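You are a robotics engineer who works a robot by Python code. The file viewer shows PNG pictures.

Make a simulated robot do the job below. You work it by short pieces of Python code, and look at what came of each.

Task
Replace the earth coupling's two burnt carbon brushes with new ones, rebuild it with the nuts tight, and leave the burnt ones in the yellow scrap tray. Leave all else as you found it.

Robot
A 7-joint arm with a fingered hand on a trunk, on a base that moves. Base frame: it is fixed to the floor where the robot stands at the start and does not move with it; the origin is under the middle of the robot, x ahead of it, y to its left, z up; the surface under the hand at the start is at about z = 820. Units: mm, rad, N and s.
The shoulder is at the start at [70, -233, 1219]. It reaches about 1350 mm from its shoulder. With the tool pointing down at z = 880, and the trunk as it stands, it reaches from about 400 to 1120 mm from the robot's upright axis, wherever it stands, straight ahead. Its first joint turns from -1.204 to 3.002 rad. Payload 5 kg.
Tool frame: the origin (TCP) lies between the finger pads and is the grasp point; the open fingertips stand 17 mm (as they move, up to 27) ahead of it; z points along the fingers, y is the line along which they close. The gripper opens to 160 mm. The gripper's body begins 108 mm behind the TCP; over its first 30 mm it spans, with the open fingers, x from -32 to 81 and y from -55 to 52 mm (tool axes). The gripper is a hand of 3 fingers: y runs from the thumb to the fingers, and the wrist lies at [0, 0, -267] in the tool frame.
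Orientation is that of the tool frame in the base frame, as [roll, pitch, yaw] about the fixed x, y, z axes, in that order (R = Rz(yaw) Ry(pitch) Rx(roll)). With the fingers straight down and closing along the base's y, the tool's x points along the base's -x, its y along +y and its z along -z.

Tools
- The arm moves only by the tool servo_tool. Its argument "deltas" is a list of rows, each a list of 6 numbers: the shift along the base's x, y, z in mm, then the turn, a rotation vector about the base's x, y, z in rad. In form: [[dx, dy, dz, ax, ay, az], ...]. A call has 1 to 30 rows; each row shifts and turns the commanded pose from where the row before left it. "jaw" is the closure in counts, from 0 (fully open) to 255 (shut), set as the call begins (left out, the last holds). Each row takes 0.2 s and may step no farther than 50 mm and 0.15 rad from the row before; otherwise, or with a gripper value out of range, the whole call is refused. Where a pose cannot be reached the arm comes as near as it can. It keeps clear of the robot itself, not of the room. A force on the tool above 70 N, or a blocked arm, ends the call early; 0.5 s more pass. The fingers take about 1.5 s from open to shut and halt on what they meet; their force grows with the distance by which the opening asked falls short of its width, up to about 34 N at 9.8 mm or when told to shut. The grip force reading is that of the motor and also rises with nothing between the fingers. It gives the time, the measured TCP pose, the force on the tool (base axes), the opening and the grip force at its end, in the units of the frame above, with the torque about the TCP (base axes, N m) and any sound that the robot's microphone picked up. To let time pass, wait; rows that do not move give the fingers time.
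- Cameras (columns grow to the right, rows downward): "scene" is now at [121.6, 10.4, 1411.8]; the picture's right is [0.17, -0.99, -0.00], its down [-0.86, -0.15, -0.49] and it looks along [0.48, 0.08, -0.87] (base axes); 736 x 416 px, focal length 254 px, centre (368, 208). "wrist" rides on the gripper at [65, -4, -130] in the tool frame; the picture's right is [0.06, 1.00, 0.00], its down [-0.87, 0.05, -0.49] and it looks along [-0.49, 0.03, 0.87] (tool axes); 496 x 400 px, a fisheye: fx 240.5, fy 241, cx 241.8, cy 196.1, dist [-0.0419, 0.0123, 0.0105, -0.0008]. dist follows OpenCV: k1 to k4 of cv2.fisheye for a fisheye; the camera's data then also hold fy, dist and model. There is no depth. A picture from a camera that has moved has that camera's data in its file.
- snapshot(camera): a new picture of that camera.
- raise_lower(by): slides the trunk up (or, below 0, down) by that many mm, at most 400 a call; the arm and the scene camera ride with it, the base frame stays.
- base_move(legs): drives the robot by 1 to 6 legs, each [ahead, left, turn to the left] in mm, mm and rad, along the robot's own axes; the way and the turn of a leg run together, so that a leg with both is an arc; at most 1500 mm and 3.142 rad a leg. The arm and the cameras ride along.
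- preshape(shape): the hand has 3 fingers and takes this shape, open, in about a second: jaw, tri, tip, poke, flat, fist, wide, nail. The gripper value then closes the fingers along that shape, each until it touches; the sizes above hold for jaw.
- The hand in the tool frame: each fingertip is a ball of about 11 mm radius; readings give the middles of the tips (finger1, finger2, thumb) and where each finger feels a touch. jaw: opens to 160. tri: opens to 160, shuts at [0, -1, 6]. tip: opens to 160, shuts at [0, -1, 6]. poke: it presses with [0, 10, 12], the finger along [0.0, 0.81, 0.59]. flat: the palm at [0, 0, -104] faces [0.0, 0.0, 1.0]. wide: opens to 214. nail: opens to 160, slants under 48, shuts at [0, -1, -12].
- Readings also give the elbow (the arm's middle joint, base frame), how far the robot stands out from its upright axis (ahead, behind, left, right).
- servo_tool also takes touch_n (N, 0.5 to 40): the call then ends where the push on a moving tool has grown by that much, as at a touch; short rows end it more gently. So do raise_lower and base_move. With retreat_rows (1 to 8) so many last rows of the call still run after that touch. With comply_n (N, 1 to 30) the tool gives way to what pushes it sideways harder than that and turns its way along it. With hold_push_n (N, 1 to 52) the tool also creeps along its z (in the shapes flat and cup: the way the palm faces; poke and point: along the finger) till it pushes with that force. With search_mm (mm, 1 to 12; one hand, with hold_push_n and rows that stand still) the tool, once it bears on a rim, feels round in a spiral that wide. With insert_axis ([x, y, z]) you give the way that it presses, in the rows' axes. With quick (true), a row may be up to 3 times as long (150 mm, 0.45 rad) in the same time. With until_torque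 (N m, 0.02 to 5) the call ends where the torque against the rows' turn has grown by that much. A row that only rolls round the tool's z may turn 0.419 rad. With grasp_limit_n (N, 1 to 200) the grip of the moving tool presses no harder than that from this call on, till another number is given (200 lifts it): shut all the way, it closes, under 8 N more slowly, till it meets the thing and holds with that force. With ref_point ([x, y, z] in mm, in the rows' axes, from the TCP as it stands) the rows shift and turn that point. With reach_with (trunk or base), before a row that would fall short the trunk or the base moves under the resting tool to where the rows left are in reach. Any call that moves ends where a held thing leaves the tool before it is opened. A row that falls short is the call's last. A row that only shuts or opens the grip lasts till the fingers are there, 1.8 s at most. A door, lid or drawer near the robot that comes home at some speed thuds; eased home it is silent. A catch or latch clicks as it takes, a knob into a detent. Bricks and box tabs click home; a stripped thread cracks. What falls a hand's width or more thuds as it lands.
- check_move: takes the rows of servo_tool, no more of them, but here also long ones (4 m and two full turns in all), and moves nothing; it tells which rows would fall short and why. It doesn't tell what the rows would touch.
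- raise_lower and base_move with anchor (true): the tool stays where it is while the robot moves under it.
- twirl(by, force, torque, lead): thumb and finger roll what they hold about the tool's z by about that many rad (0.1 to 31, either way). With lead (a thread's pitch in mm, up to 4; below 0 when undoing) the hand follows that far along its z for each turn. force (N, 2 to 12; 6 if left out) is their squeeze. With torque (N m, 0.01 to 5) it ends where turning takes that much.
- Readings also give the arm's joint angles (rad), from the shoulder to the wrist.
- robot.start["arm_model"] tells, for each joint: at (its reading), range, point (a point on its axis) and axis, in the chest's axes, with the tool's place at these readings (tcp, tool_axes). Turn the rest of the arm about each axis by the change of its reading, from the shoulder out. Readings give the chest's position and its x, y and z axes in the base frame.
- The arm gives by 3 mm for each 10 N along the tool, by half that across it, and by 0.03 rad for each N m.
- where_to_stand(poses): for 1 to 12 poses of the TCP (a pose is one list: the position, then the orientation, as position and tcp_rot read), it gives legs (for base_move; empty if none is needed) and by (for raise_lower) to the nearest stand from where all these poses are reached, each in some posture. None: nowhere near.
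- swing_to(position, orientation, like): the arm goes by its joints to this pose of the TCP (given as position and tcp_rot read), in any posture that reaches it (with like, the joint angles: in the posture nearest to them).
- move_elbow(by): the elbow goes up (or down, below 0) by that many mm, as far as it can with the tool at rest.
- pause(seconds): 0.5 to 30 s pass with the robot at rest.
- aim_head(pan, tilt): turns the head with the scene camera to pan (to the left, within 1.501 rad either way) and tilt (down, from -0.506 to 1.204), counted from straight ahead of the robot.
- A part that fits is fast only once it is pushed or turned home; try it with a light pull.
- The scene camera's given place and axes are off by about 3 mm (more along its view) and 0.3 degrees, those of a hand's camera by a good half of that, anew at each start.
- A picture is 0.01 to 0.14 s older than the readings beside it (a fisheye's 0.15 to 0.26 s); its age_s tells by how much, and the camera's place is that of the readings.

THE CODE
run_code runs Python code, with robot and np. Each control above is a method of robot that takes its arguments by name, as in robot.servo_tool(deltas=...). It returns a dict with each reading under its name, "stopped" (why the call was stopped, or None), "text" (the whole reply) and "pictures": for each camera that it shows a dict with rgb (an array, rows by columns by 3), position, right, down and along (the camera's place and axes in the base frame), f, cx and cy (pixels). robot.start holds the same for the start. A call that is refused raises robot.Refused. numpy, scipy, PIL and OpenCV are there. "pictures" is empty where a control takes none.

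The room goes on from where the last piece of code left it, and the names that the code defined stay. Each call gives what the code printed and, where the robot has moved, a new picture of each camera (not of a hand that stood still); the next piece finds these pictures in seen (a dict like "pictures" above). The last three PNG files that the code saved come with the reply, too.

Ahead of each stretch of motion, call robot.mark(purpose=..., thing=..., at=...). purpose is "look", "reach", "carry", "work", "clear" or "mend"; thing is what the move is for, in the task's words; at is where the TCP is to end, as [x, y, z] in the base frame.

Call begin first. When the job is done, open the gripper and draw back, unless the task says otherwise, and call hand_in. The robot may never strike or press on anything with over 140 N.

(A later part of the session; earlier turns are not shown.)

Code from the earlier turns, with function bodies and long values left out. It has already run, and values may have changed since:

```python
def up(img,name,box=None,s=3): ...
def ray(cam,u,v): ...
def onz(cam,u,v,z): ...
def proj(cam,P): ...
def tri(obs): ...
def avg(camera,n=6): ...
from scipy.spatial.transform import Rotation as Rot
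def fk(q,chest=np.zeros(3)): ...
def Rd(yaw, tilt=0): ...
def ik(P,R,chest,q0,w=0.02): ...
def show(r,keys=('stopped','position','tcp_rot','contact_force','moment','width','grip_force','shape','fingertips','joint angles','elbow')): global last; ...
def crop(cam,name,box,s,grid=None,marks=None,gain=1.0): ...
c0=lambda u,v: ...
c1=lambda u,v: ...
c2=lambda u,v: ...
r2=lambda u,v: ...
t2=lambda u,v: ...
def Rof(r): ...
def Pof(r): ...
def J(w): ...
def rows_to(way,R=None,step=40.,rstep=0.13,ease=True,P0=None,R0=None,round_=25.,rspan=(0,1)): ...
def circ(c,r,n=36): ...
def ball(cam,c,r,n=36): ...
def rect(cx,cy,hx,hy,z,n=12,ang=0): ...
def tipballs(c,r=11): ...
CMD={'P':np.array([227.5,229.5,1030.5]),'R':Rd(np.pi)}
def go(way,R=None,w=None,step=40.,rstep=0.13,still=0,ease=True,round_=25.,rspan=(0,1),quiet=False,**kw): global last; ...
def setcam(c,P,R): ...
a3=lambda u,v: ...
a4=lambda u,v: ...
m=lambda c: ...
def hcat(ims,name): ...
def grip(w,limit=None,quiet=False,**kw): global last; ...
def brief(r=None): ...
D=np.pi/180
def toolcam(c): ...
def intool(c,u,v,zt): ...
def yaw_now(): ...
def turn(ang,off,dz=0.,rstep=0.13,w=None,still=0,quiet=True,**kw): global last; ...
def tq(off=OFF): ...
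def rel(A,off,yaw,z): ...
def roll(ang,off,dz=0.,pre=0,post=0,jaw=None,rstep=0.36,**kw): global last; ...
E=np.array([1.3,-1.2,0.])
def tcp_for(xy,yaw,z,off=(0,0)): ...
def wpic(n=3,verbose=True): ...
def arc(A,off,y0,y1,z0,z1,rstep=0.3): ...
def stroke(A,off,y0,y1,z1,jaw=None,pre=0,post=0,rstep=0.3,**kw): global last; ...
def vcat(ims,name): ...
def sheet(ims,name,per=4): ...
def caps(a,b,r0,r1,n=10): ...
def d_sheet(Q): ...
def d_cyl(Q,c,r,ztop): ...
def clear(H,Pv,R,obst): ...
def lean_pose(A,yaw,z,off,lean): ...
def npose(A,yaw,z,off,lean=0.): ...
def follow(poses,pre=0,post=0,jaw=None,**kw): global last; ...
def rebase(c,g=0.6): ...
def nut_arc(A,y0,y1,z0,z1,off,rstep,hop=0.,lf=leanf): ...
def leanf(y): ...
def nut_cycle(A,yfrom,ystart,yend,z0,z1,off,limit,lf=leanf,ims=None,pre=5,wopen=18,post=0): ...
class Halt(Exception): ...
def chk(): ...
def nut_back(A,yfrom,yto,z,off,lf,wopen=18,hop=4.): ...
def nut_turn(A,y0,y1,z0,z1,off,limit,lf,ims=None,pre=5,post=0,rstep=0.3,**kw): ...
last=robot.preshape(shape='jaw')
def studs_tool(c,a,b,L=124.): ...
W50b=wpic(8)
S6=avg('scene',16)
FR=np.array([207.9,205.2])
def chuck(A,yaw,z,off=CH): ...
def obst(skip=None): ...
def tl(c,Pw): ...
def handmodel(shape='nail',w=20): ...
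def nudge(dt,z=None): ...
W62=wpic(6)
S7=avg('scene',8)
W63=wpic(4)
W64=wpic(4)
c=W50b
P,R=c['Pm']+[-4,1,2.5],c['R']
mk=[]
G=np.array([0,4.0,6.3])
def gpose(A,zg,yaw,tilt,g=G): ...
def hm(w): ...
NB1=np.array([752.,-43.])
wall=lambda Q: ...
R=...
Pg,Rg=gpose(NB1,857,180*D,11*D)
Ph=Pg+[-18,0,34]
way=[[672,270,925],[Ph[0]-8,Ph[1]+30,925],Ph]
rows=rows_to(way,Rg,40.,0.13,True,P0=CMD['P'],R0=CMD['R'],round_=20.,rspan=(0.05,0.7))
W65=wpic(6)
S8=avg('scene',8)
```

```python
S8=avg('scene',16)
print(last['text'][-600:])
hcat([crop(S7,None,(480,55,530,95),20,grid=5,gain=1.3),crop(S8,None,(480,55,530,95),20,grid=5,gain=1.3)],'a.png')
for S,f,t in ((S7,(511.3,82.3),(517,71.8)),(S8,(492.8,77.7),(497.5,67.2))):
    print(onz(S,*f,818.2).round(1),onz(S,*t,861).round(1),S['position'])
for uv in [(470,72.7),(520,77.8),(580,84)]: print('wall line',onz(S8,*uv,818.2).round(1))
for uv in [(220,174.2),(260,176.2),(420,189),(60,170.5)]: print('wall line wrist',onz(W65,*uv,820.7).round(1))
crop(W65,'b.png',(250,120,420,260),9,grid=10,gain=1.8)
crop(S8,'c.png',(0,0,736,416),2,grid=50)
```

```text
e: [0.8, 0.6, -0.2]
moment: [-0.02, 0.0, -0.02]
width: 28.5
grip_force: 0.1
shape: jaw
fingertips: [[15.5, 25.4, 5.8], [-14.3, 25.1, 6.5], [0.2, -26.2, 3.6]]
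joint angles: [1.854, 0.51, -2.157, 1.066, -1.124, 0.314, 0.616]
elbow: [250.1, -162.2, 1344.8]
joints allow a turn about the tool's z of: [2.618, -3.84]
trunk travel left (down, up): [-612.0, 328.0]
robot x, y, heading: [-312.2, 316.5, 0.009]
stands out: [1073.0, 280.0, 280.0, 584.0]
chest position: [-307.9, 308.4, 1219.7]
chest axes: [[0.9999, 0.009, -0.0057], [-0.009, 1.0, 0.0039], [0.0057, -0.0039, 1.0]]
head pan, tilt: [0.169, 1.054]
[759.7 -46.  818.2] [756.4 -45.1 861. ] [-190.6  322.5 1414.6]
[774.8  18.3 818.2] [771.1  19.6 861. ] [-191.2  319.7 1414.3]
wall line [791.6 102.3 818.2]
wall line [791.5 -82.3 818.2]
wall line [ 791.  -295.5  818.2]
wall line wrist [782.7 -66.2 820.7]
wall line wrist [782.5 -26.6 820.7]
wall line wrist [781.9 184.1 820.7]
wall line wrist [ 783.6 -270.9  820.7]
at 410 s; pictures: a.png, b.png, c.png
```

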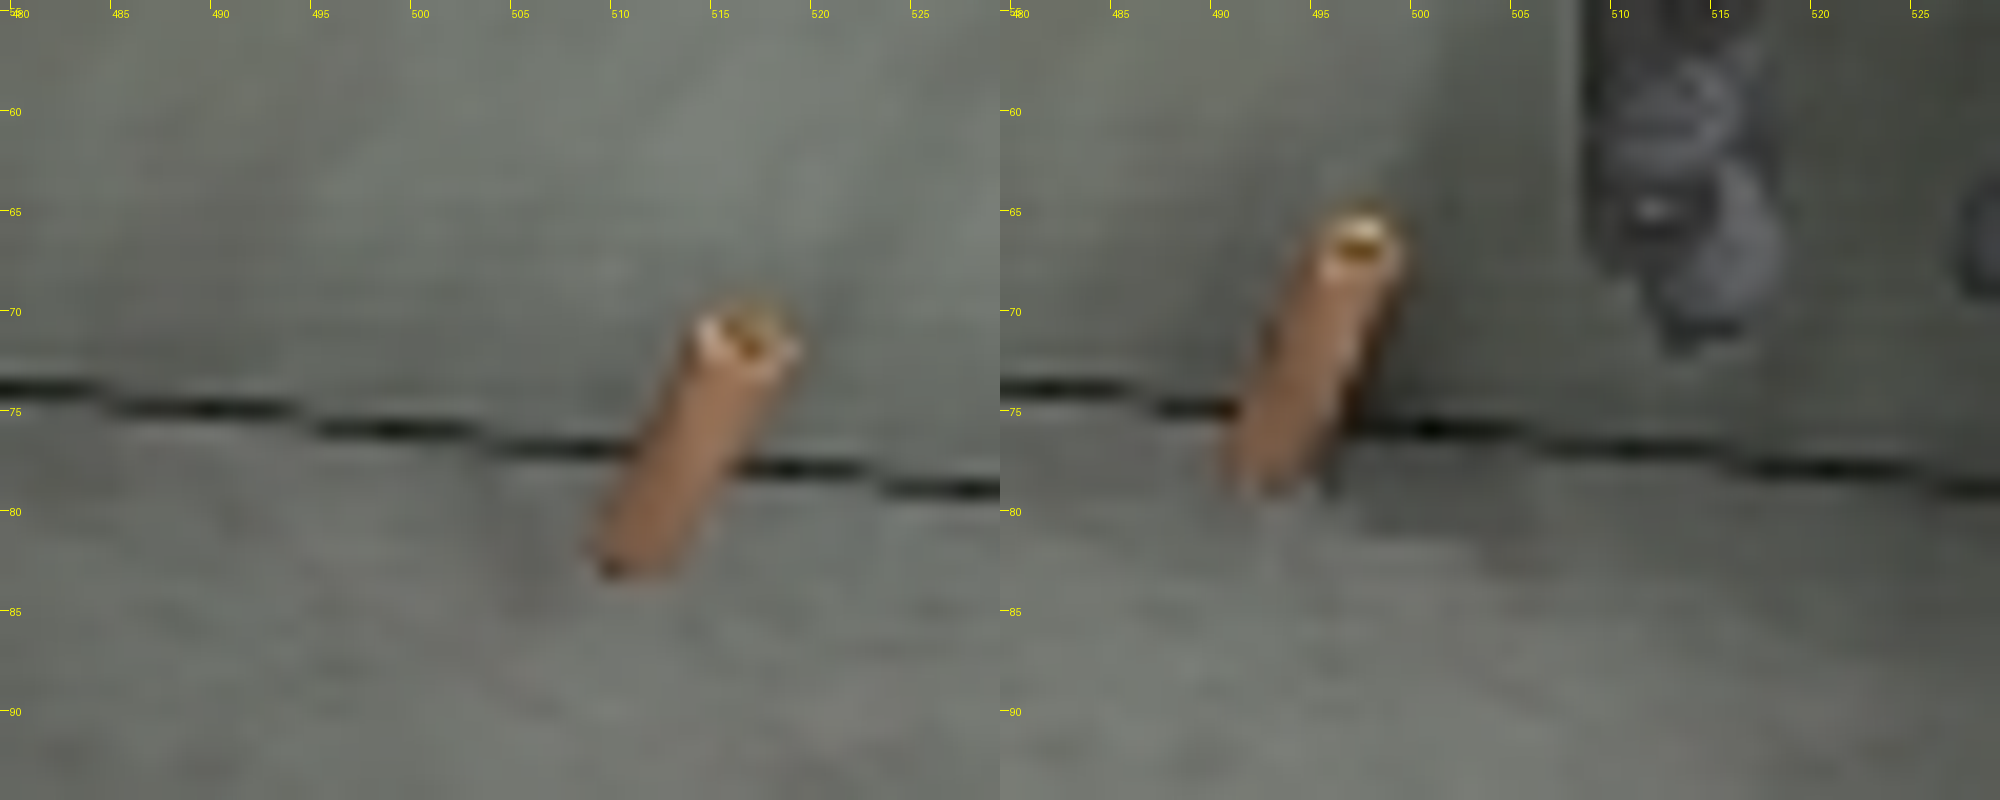

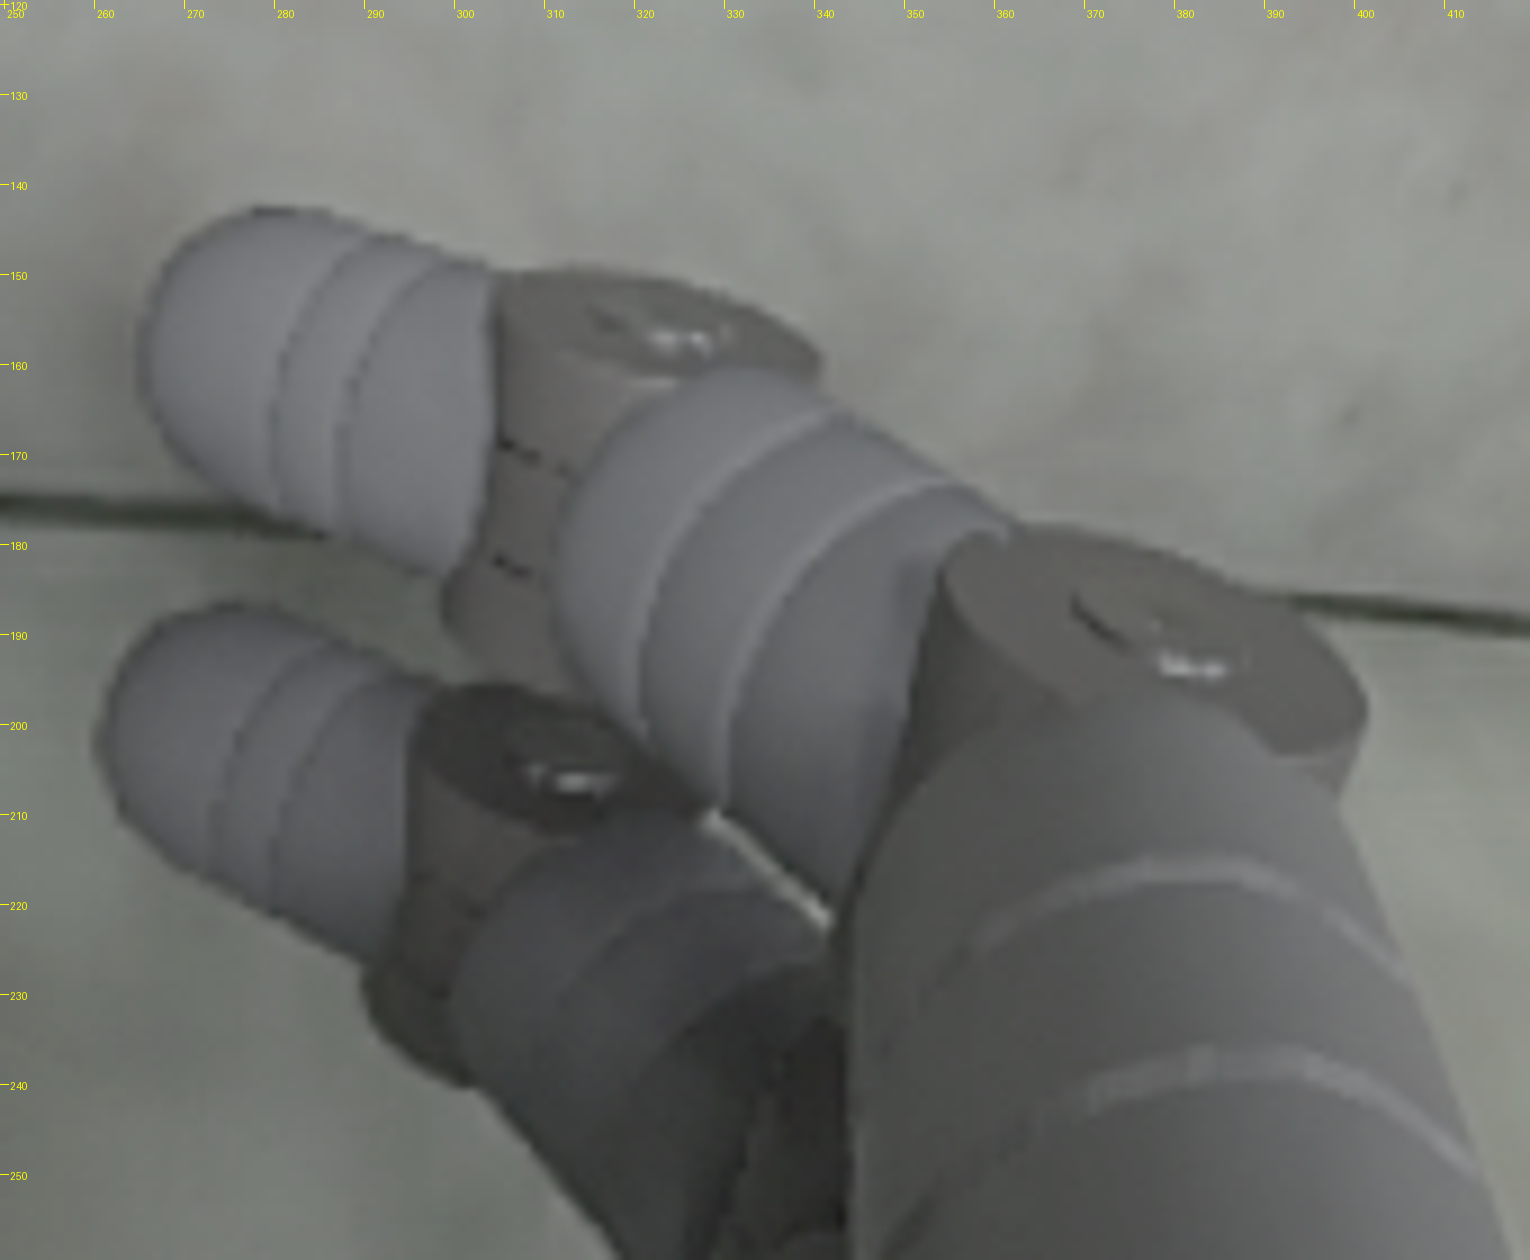

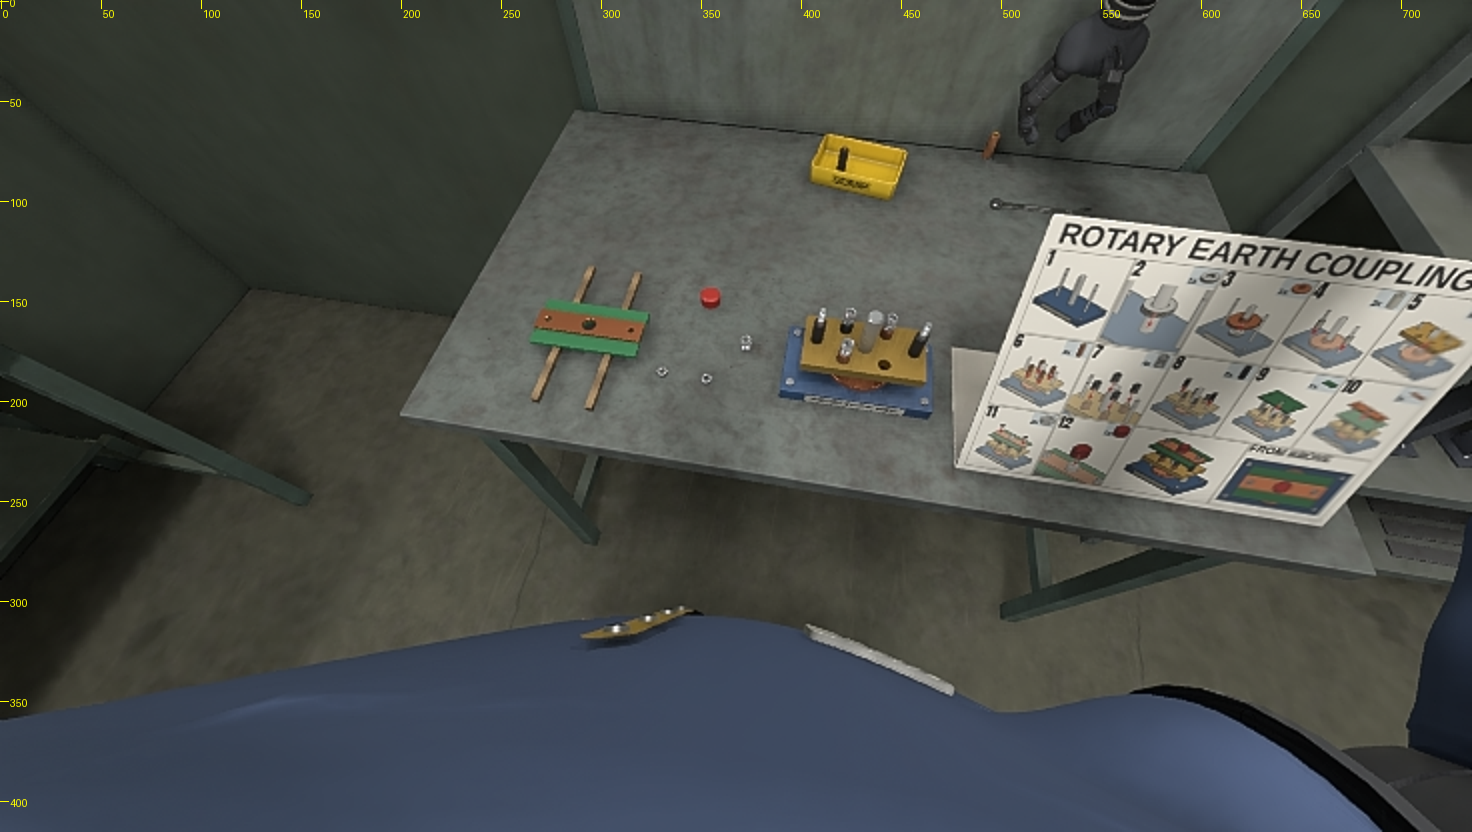

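```python
import cv2
from scipy import ndimage as ndi
def warp(c,Q):
    uv=proj(c,Q.reshape(-1,3)).reshape(Q.shape[:2]+(2,)).astype(np.float32)
    g=c['rgb'].astype(np.float32).mean(2)
    return cv2.remap(g,uv[...,0],uv[...,1],cv2.INTER_LINEAR),uv
def wmask(uv):
    u,v=uv[...,0],uv[...,1]
    inner=(u>168)&(u<300)&(v>228)&(v<330)
    left=(u>8)&(u<60)&(v>170)&(v<300); right=(u>440)&(u<485)&(v>170)&(v<290)
    return inner|left|right
ys=np.arange(-250,520,2.); zs=np.arange(828,1060,2.)
res=[]
for x in np.arange(770,815,2.):
    Q=np.stack([np.full((len(zs),len(ys)),x),*np.meshgrid(ys,zs)],-1)
    out=[]
    for a,b in ((W62,W63),(W62,S8),(W63,S8),(W65,S7)):
        A,ua=warp(a,Q);B,ub=warp(b,Q)
        m=wmask(ua)
        if b.get('model')=='fisheye': m&=wmask(ub)
        else: m&=(ub[...,1]>3)&(ub[...,1]<66)&((ub[...,0]<500) if b is S8 else (ub[...,0]>470))
        def hp(I):
            w=m.astype(float); return ndi.gaussian_filter(I*w,1.5)/(ndi.gaussian_filter(w,1.5)+1e-6)-ndi.gaussian_filter(I*w,7)/(ndi.gaussian_filter(w,7)+1e-6)
        mm=ndi.binary_erosion(m,iterations=3)
        out.append(round(float(np.corrcoef(hp(A)[mm],hp(B)[mm])[0,1]),2) if mm.sum()>50 else None)
    print(x,out)
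crop(W63,'a.png',(150,230,330,340),9,grid=10,gain=1.5)
crop(W65,'b.png',(0,140,90,240),12,grid=10,gain=1.5)
crop(W62,'c.png',(420,170,496,270),12,grid=10,gain=1.5)
```

```text
770.0 [0.67, 0.38, 0.35, 0.17]
772.0 [0.74, 0.42, 0.37, 0.26]
774.0 [0.74, 0.46, 0.39, 0.36]
776.0 [0.7, 0.49, 0.45, 0.44]
778.0 [0.65, 0.51, 0.49, 0.52]
780.0 [0.59, 0.53, 0.54, 0.56]
782.0 [0.6, 0.53, 0.58, 0.6]
784.0 [0.58, 0.52, 0.6, 0.61]
786.0 [0.59, 0.51, 0.59, 0.61]
788.0 [0.6, 0.5, 0.56, 0.58]
790.0 [0.61, 0.49, 0.51, 0.53]
792.0 [0.62, 0.46, 0.46, 0.48]
794.0 [0.63, 0.44, 0.42, 0.4]
796.0 [0.64, 0.41, 0.38, 0.35]
798.0 [0.64, 0.39, 0.35, 0.29]
800.0 [0.64, 0.36, 0.33, 0.24]
802.0 [0.64, 0.34, 0.32, 0.19]
804.0 [0.62, 0.34, 0.31, 0.15]
806.0 [0.6, 0.34, 0.31, 0.1]
808.0 [0.58, 0.35, 0.3, 0.05]
810.0 [0.57, 0.35, 0.3, 0.01]
812.0 [0.55, 0.35, 0.29, -0.03]
814.0 [0.54, 0.36, 0.29, -0.06]
at 410 s; pictures: a.png, b.png, c.png
```

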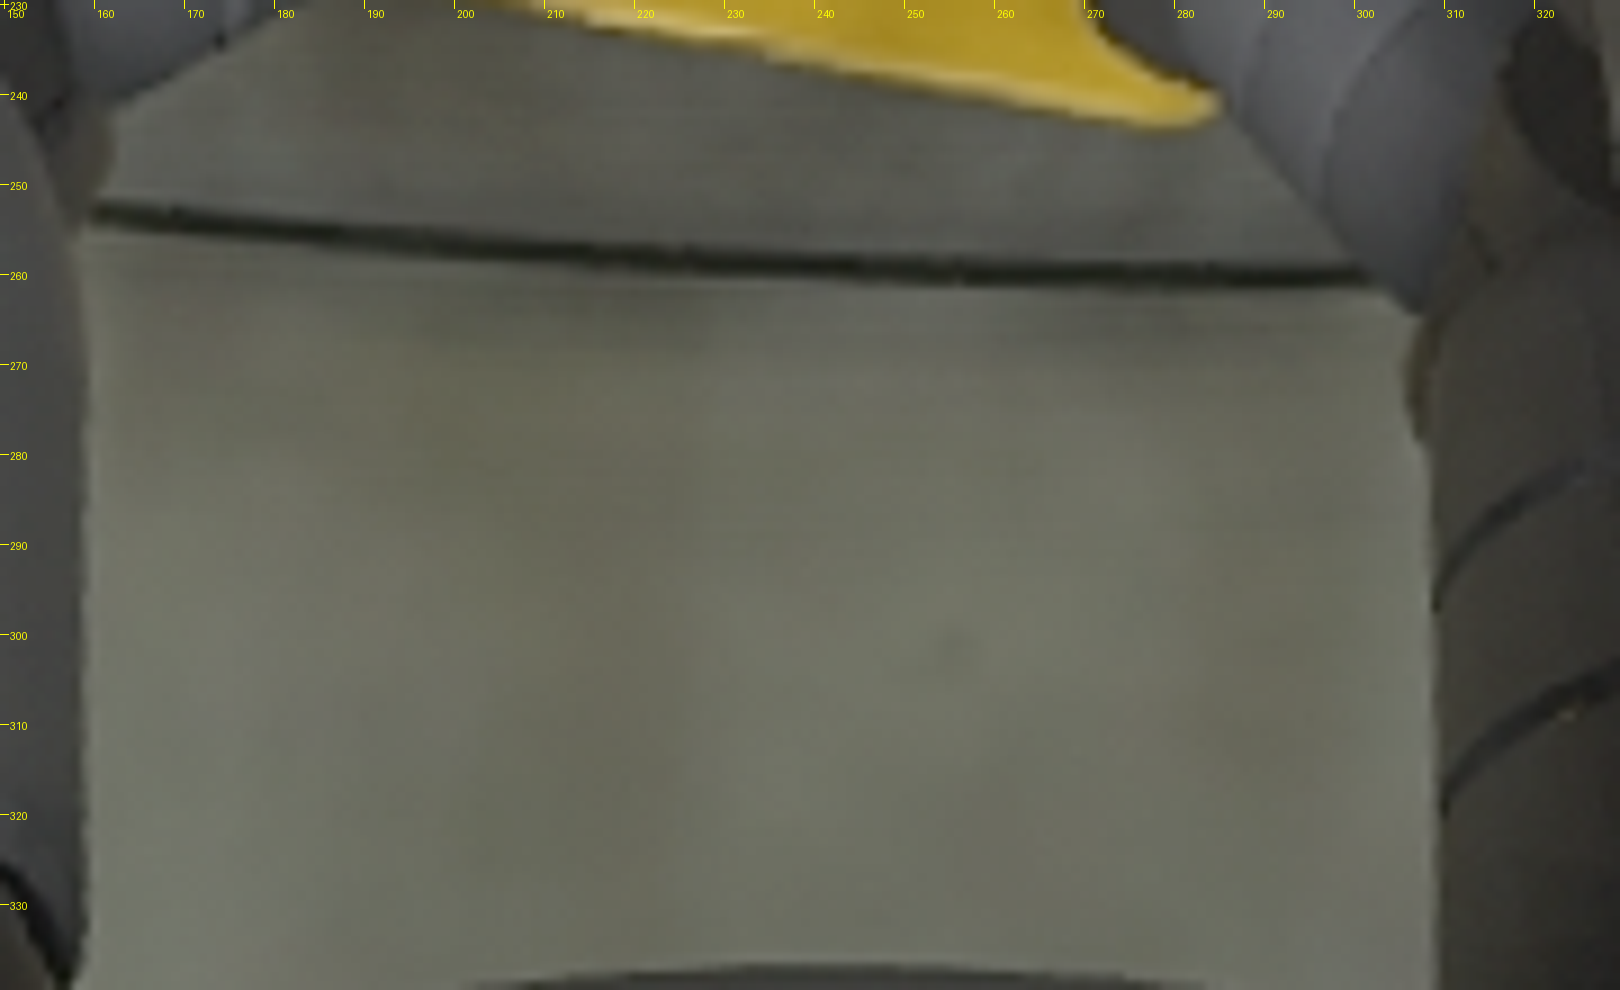

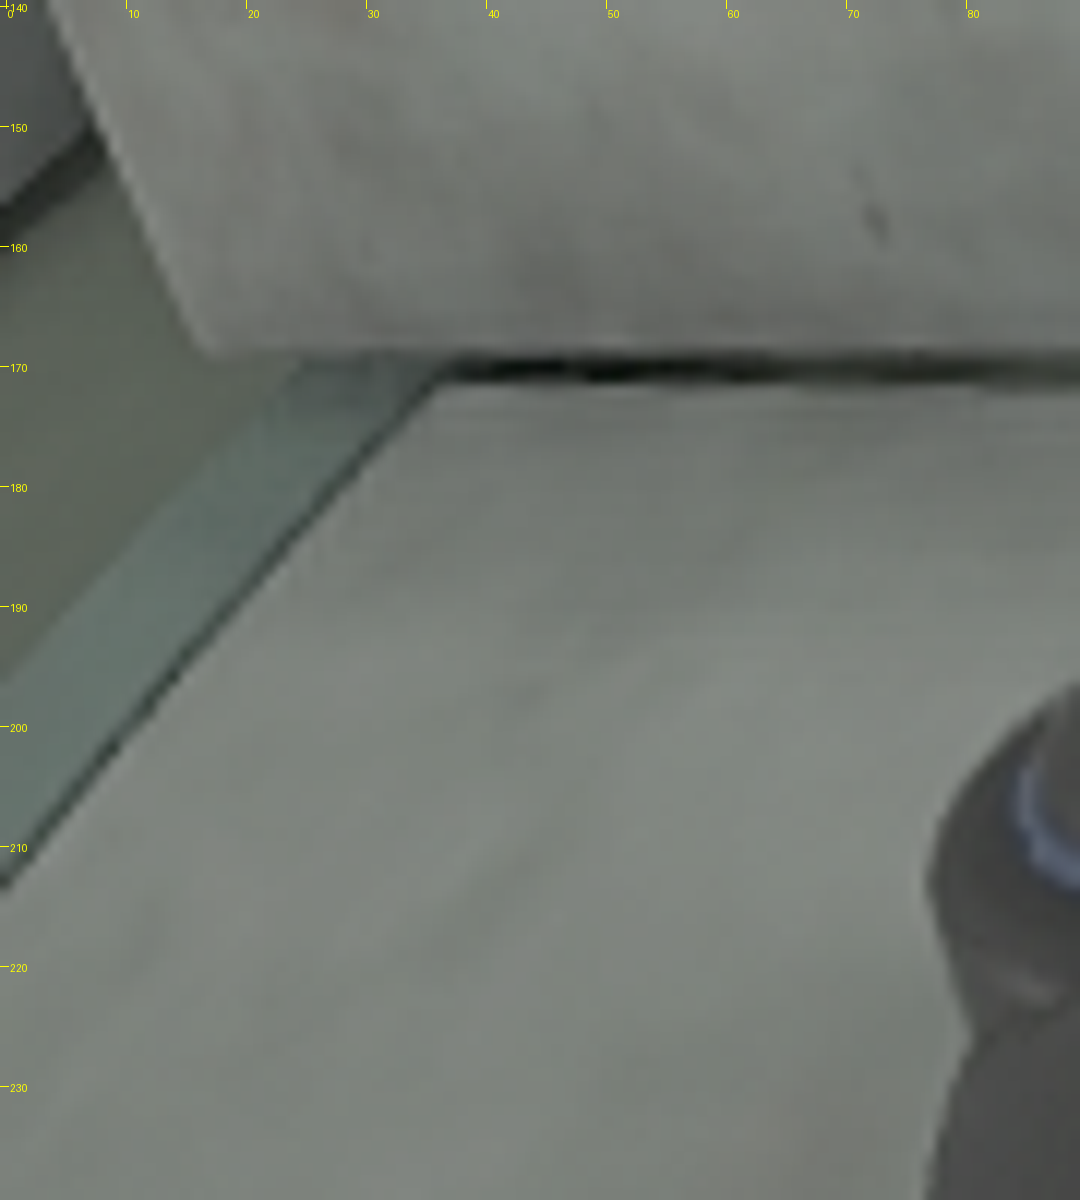

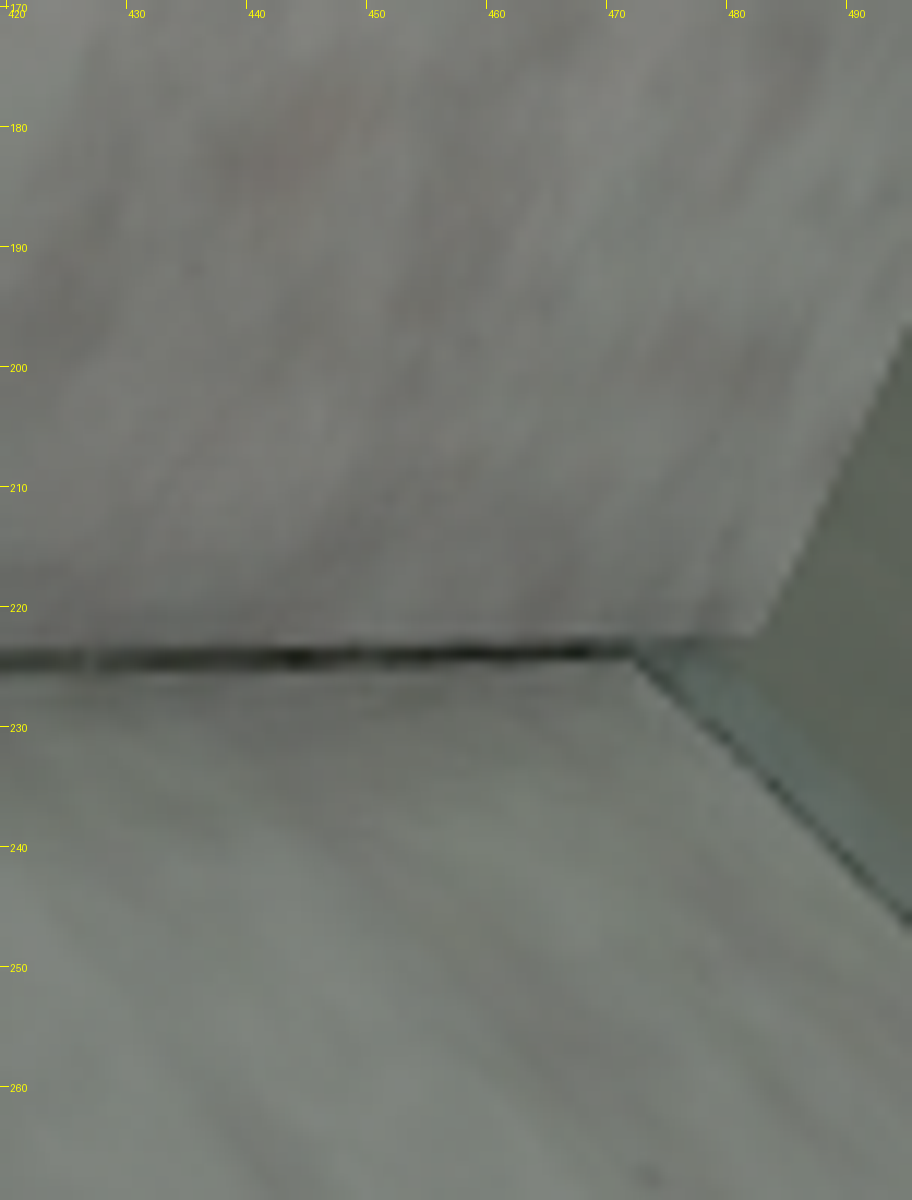

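```python
NB1=np.array([766.5,21.5]); XW=784.
TH_C=np.array([0,-17.2,4.7]); F2_C=np.array([-15,16.1,6.4])
pdir=(F2_C-TH_C)/np.linalg.norm(F2_C-TH_C); G2=TH_C+pdir*18.5
def Rpinch(psi,lean):
    """pinch line horizontal, at heading 90deg+psi; the hand's body leans by `lean` to the -x side"""
    zt=np.array([0,0,1.]); zt=zt-pdir*(zt@pdir); zt/=np.linalg.norm(zt); T=np.c_[np.cross(pdir,zt),pdir,zt]
    B=Rd(np.pi+psi,lean)
    return B@T.T
def wallgap(Pv,R,w): 
    return {n:round(float((XW-(Pv+a[:,:3]@R.T)[:,0]-a[:,3]).min()),1) for n,a in hm(w).items() if n not in('cam','f1')}
for psi in (0,-4,-8,-12):
    for lean in (16,20,24):
        R=Rpinch(psi*D,lean*D); Pv=np.r_[NB1,856]-R@G2
        print(psi,lean,wallgap(Pv,R,20),'f1 ball',(Pv+R@np.array([15,10,6.4])).round(1))
print(G2,Rot.from_matrix(Rpinch(0,20*D)).as_euler('xyz'))
```

```text
0 16 {'thumb': -0.5, 'f2': 8.6, 'palm': 12.9, 'box': 11.8} f1 ball [742.8  21.7 848.4]
0 20 {'thumb': 3.3, 'f2': 8.5, 'palm': 22.2, 'box': 21.4} f1 ball [743.4  21.7 846.7]
0 24 {'thumb': 3.6, 'f2': 8.5, 'palm': 31.3, 'box': 31.0} f1 ball [744.1  21.7 845.1]
-4 16 {'thumb': 3.8, 'f2': 7.0, 'palm': 15.4, 'box': 11.7} f1 ball [742.9  23.3 848.4]
-4 20 {'thumb': 5.2, 'f2': 7.0, 'palm': 24.6, 'box': 21.3} f1 ball [743.5  23.3 846.7]
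-4 24 {'thumb': 5.2, 'f2': 7.0, 'palm': 33.7, 'box': 30.9} f1 ball [744.2  23.3 845.1]
-8 16 {'thumb': 6.8, 'f2': 5.5, 'palm': 17.9, 'box': 11.7} f1 ball [743.1  25.  848.4]
-8 20 {'thumb': 6.8, 'f2': 5.5, 'palm': 27.0, 'box': 21.2} f1 ball [743.7  24.9 846.7]
-8 24 {'thumb': 6.9, 'f2': 5.5, 'palm': 36.0, 'box': 30.7} f1 ball [744.4  24.8 845.1]
-12 16 {'thumb': 8.5, 'f2': 4.0, 'palm': 18.5, 'box': 11.7} f1 ball [743.4  26.6 848.4]
-12 20 {'thumb': 8.5, 'f2': 4.0, 'palm': 28.5, 'box': 21.1} f1 ball [744.   26.5 846.7]
-12 24 {'thumb': 8.5, 'f2': 4.0, 'palm': 38.1, 'box': 30.5} f1 ball [744.7  26.3 845.1]
[-7.59  -0.351  5.56 ] [-3.035  0.336 -2.692]
at 410 s; pictures: none, as the robot has not moved
```

```python
Rp=Rpinch(-7*D,16*D)
def ppose(Q,R=None):
    R=Rp if R is None else R
    return np.array(Q,float)-R@(G2-E)
robot.mark(purpose='mend',thing='first new brush, now close to the back panel',at=[float(x) for x in ppose(np.r_[NB1,856])])
go([ppose([752,0,898]),ppose([757,21.5,888])],R=Rp,w=21,step=18,round_=10,quiet=True,touch_n=5); brief(); chk()
W66=wpic(6)
crop(W66,'a.png',(170,120,330,260),9,grid=10,gain=1.7,marks=[circ(np.r_[NB1,z],7.5) for z in (820.7,863)])
S9=avg('scene',8); crop(S9,'b.png',(450,0,570,110),12,grid=10,gain=1.5)
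```

```text
t 414.2 P [749.1, 18.2, 894.8] rot [-3.068, 0.275, -2.832] F [0.1, 0.4, -0.4] M [0.0, -0.01, 0.0] w 21.7 g 0.0 []
TCP meas [748.5  17.9 893.4] cmd [747.6  17.9 891. ]
at 414 s; pictures: scene, wrist, a.png, b.png
```

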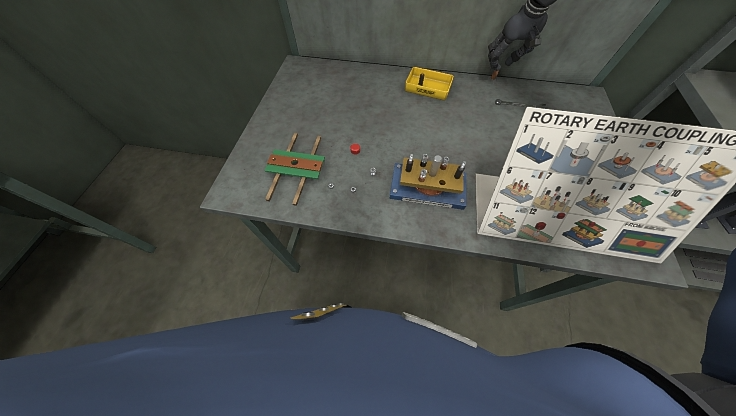

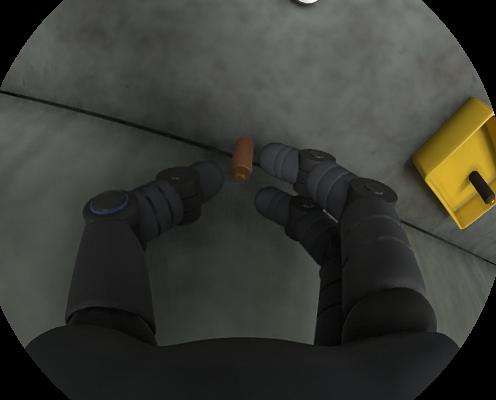

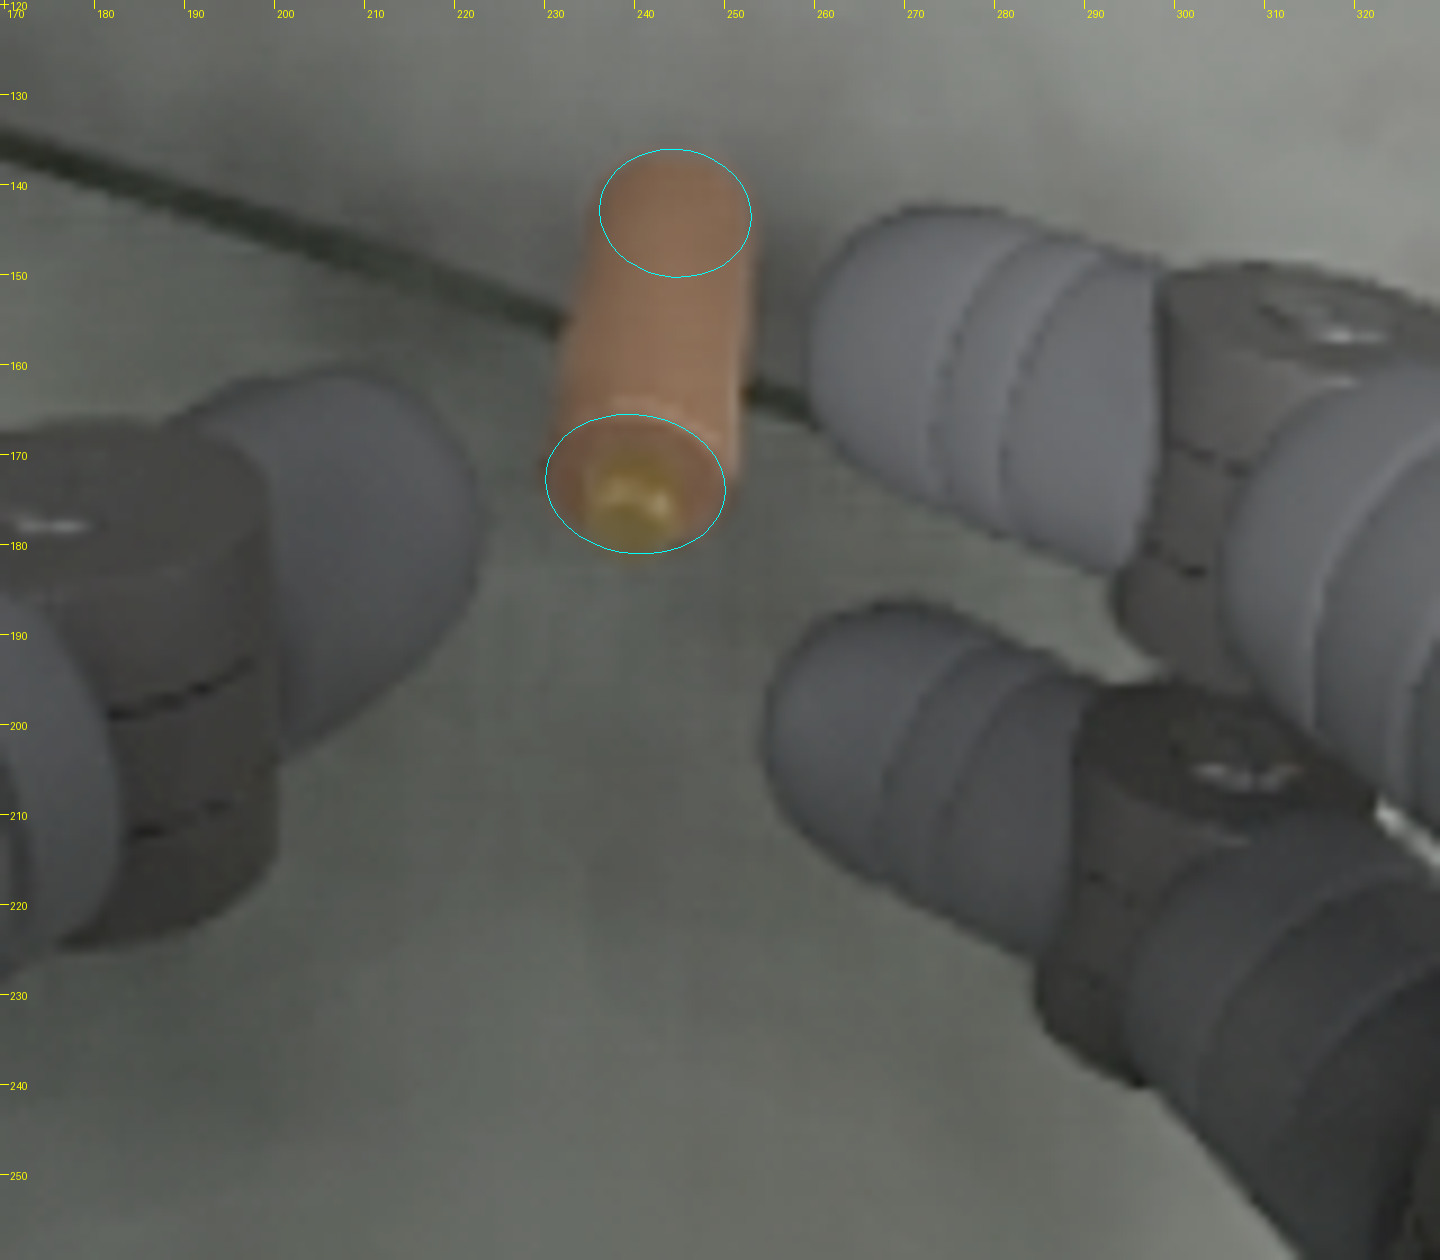

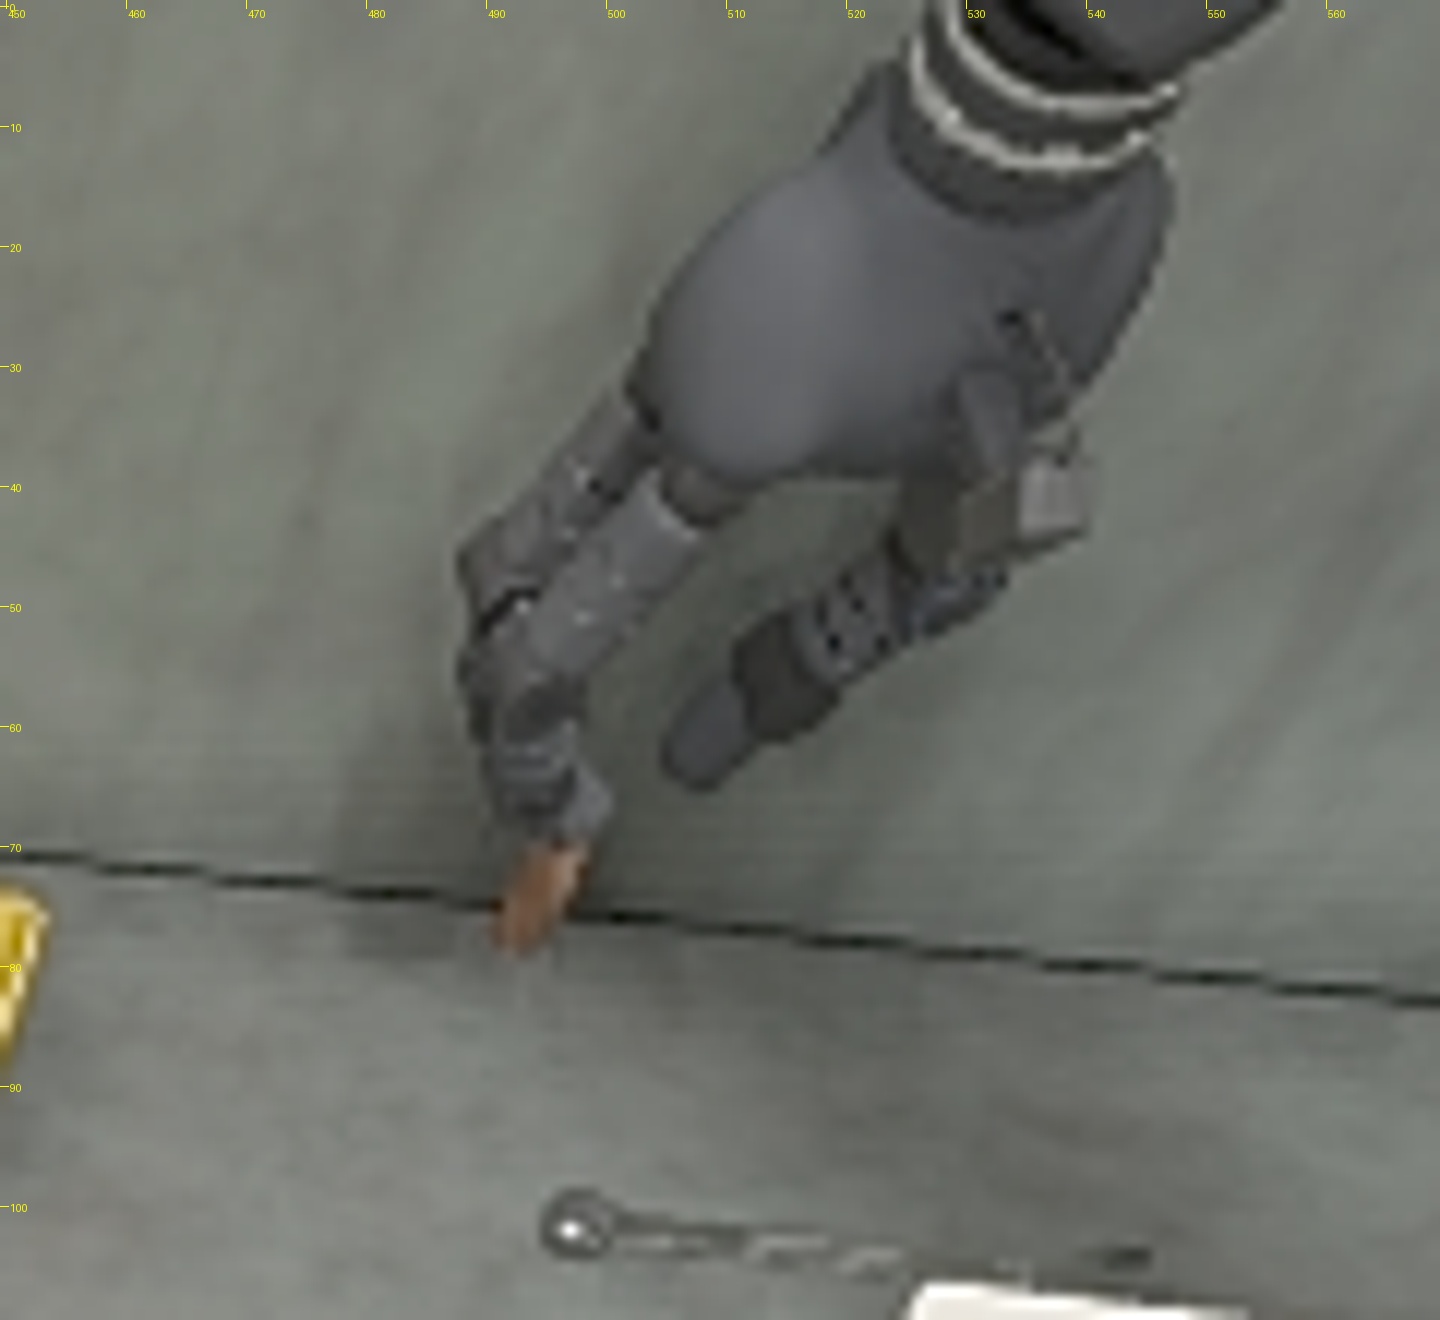

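```python
c=W66
print(onz(c,244.7,143.6,820.7),onz(c,240.8,172.6,862.5),onz(c,200,146.5,820.7))
NB1=np.array([766.6,21.9])
cur=c['P']+c['R']@G2; d=np.r_[NB1,855.]-cur; print(cur,d)
P0=CMD['P'].copy()
go([P0+[d[0]-0.8,d[1],-12],P0+d+[-0.5,0,0]],step=6,round_=5,touch_n=3,quiet=True); brief(); chk()
W67=wpic(6); c=W67; cur=c['P']+c['R']@G2; print(cur)
crop(W67,'a.png',(170,120,330,260),9,grid=10,gain=1.9,marks=[circ(np.r_[cur[:2],z],8) for z in (820.7,862.5)])
```

```text
[766.725  21.744 820.7  ] [765.849  21.808 862.5  ] [785.373 -15.249 820.7  ]
[757.941  21.38  890.386] [  8.659   0.52  -35.386]
t 416.3 P [757.2, 21.1, 854.8] rot [-3.068, 0.273, -2.822] F [0.2, 1.2, -0.2] M [0.02, 0.03, 0.0] w 21.7 g 0.1 []
TCP meas [756.6  21.  854.9] cmd [755.7  18.5 855.6]
[766.01   24.573 851.926]
at 416 s; pictures: scene, wrist, a.png
```

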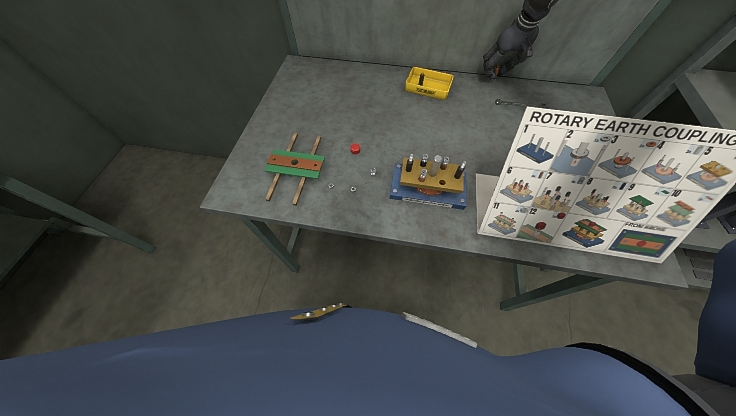

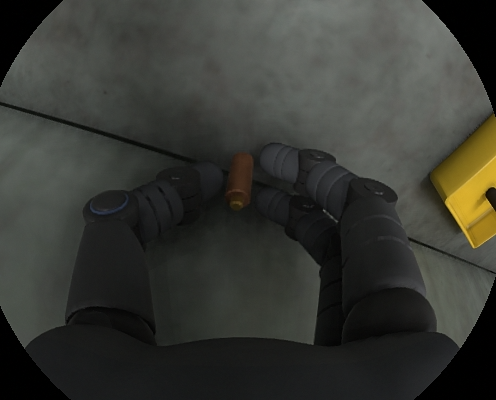

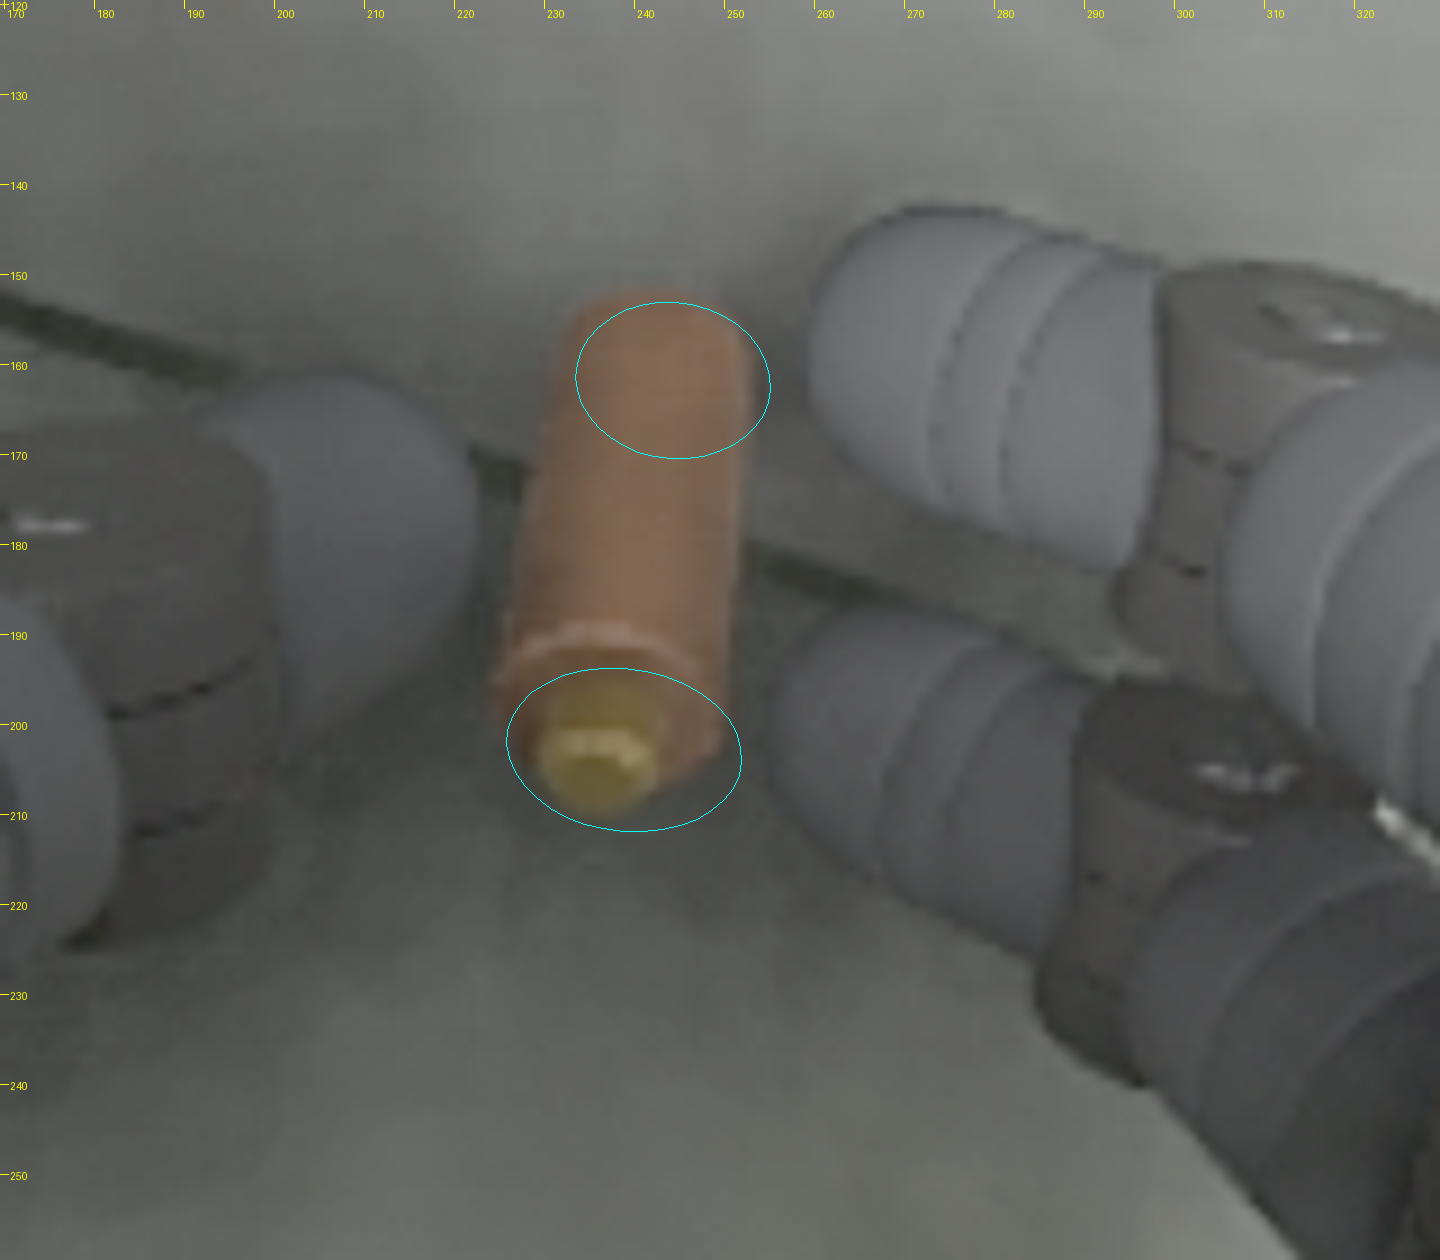

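```python
go([CMD['P']+[-0.4,-2.0,0]],step=2,ease=False,quiet=True)
W68=wpic(4); c=W68; cur=c['P']+c['R']@G2; print(cur)
im0=crop(W68,None,(200,140,290,230),9,grid=10,gain=1.9,marks=[circ(np.r_[cur[:2],z],8) for z in (820.7,860.5)])
grip(0,limit=5,quiet=True); brief()
go([],still=2,quiet=True); brief(); print(last['fingertips'])
W69=wpic(6)
hcat([im0,crop(W69,None,(200,140,290,230),9,grid=10,gain=1.9,marks=[circ(np.r_[cur[:2],z],8) for z in (820.7,860.5)])],'a.png')
S9=avg('scene',8); crop(S9,'b.png',(470,40,530,100),20,grid=10,gain=1.5)
```

```text
TCP meas [755.7  17.4 856. ] cmd [755.3  16.5 855.6]
[765.164  21.017 853.027]
t 418.3 P [755.6, 18.1, 855.7] rot [-3.068, 0.273, -2.822] F [0.4, 0.2, -0.6] M [-0.01, -0.04, -0.02] w 9.2 g 1.2 ['mean force: [-0.02, -0.22, -0.02]', 'touch: [-, [-11.2, 6.5, 6.0], -]']
t 418.9 P [755.6, 18.2, 855.5] rot [-3.068, 0.273, -2.822] F [-0.2, -1.2, -0.4] M [0.0, 0.02, 0.0] w 7.6 g 4.5 ['mean force: [0.52, 0.05, 0.03]', 'touch: [-, [-11.2, 7.3, 6.0], [-5.5, -6.6, 5.4]]']
[[15.2, 8.2, 5.4], [-14.8, 15.0, 5.7], [-0.6, -15.7, 3.6]]
TCP meas [755.7  17.6 855.6] cmd [755.3  16.5 855.6]
at 419 s; pictures: scene, wrist, a.png, b.png
```

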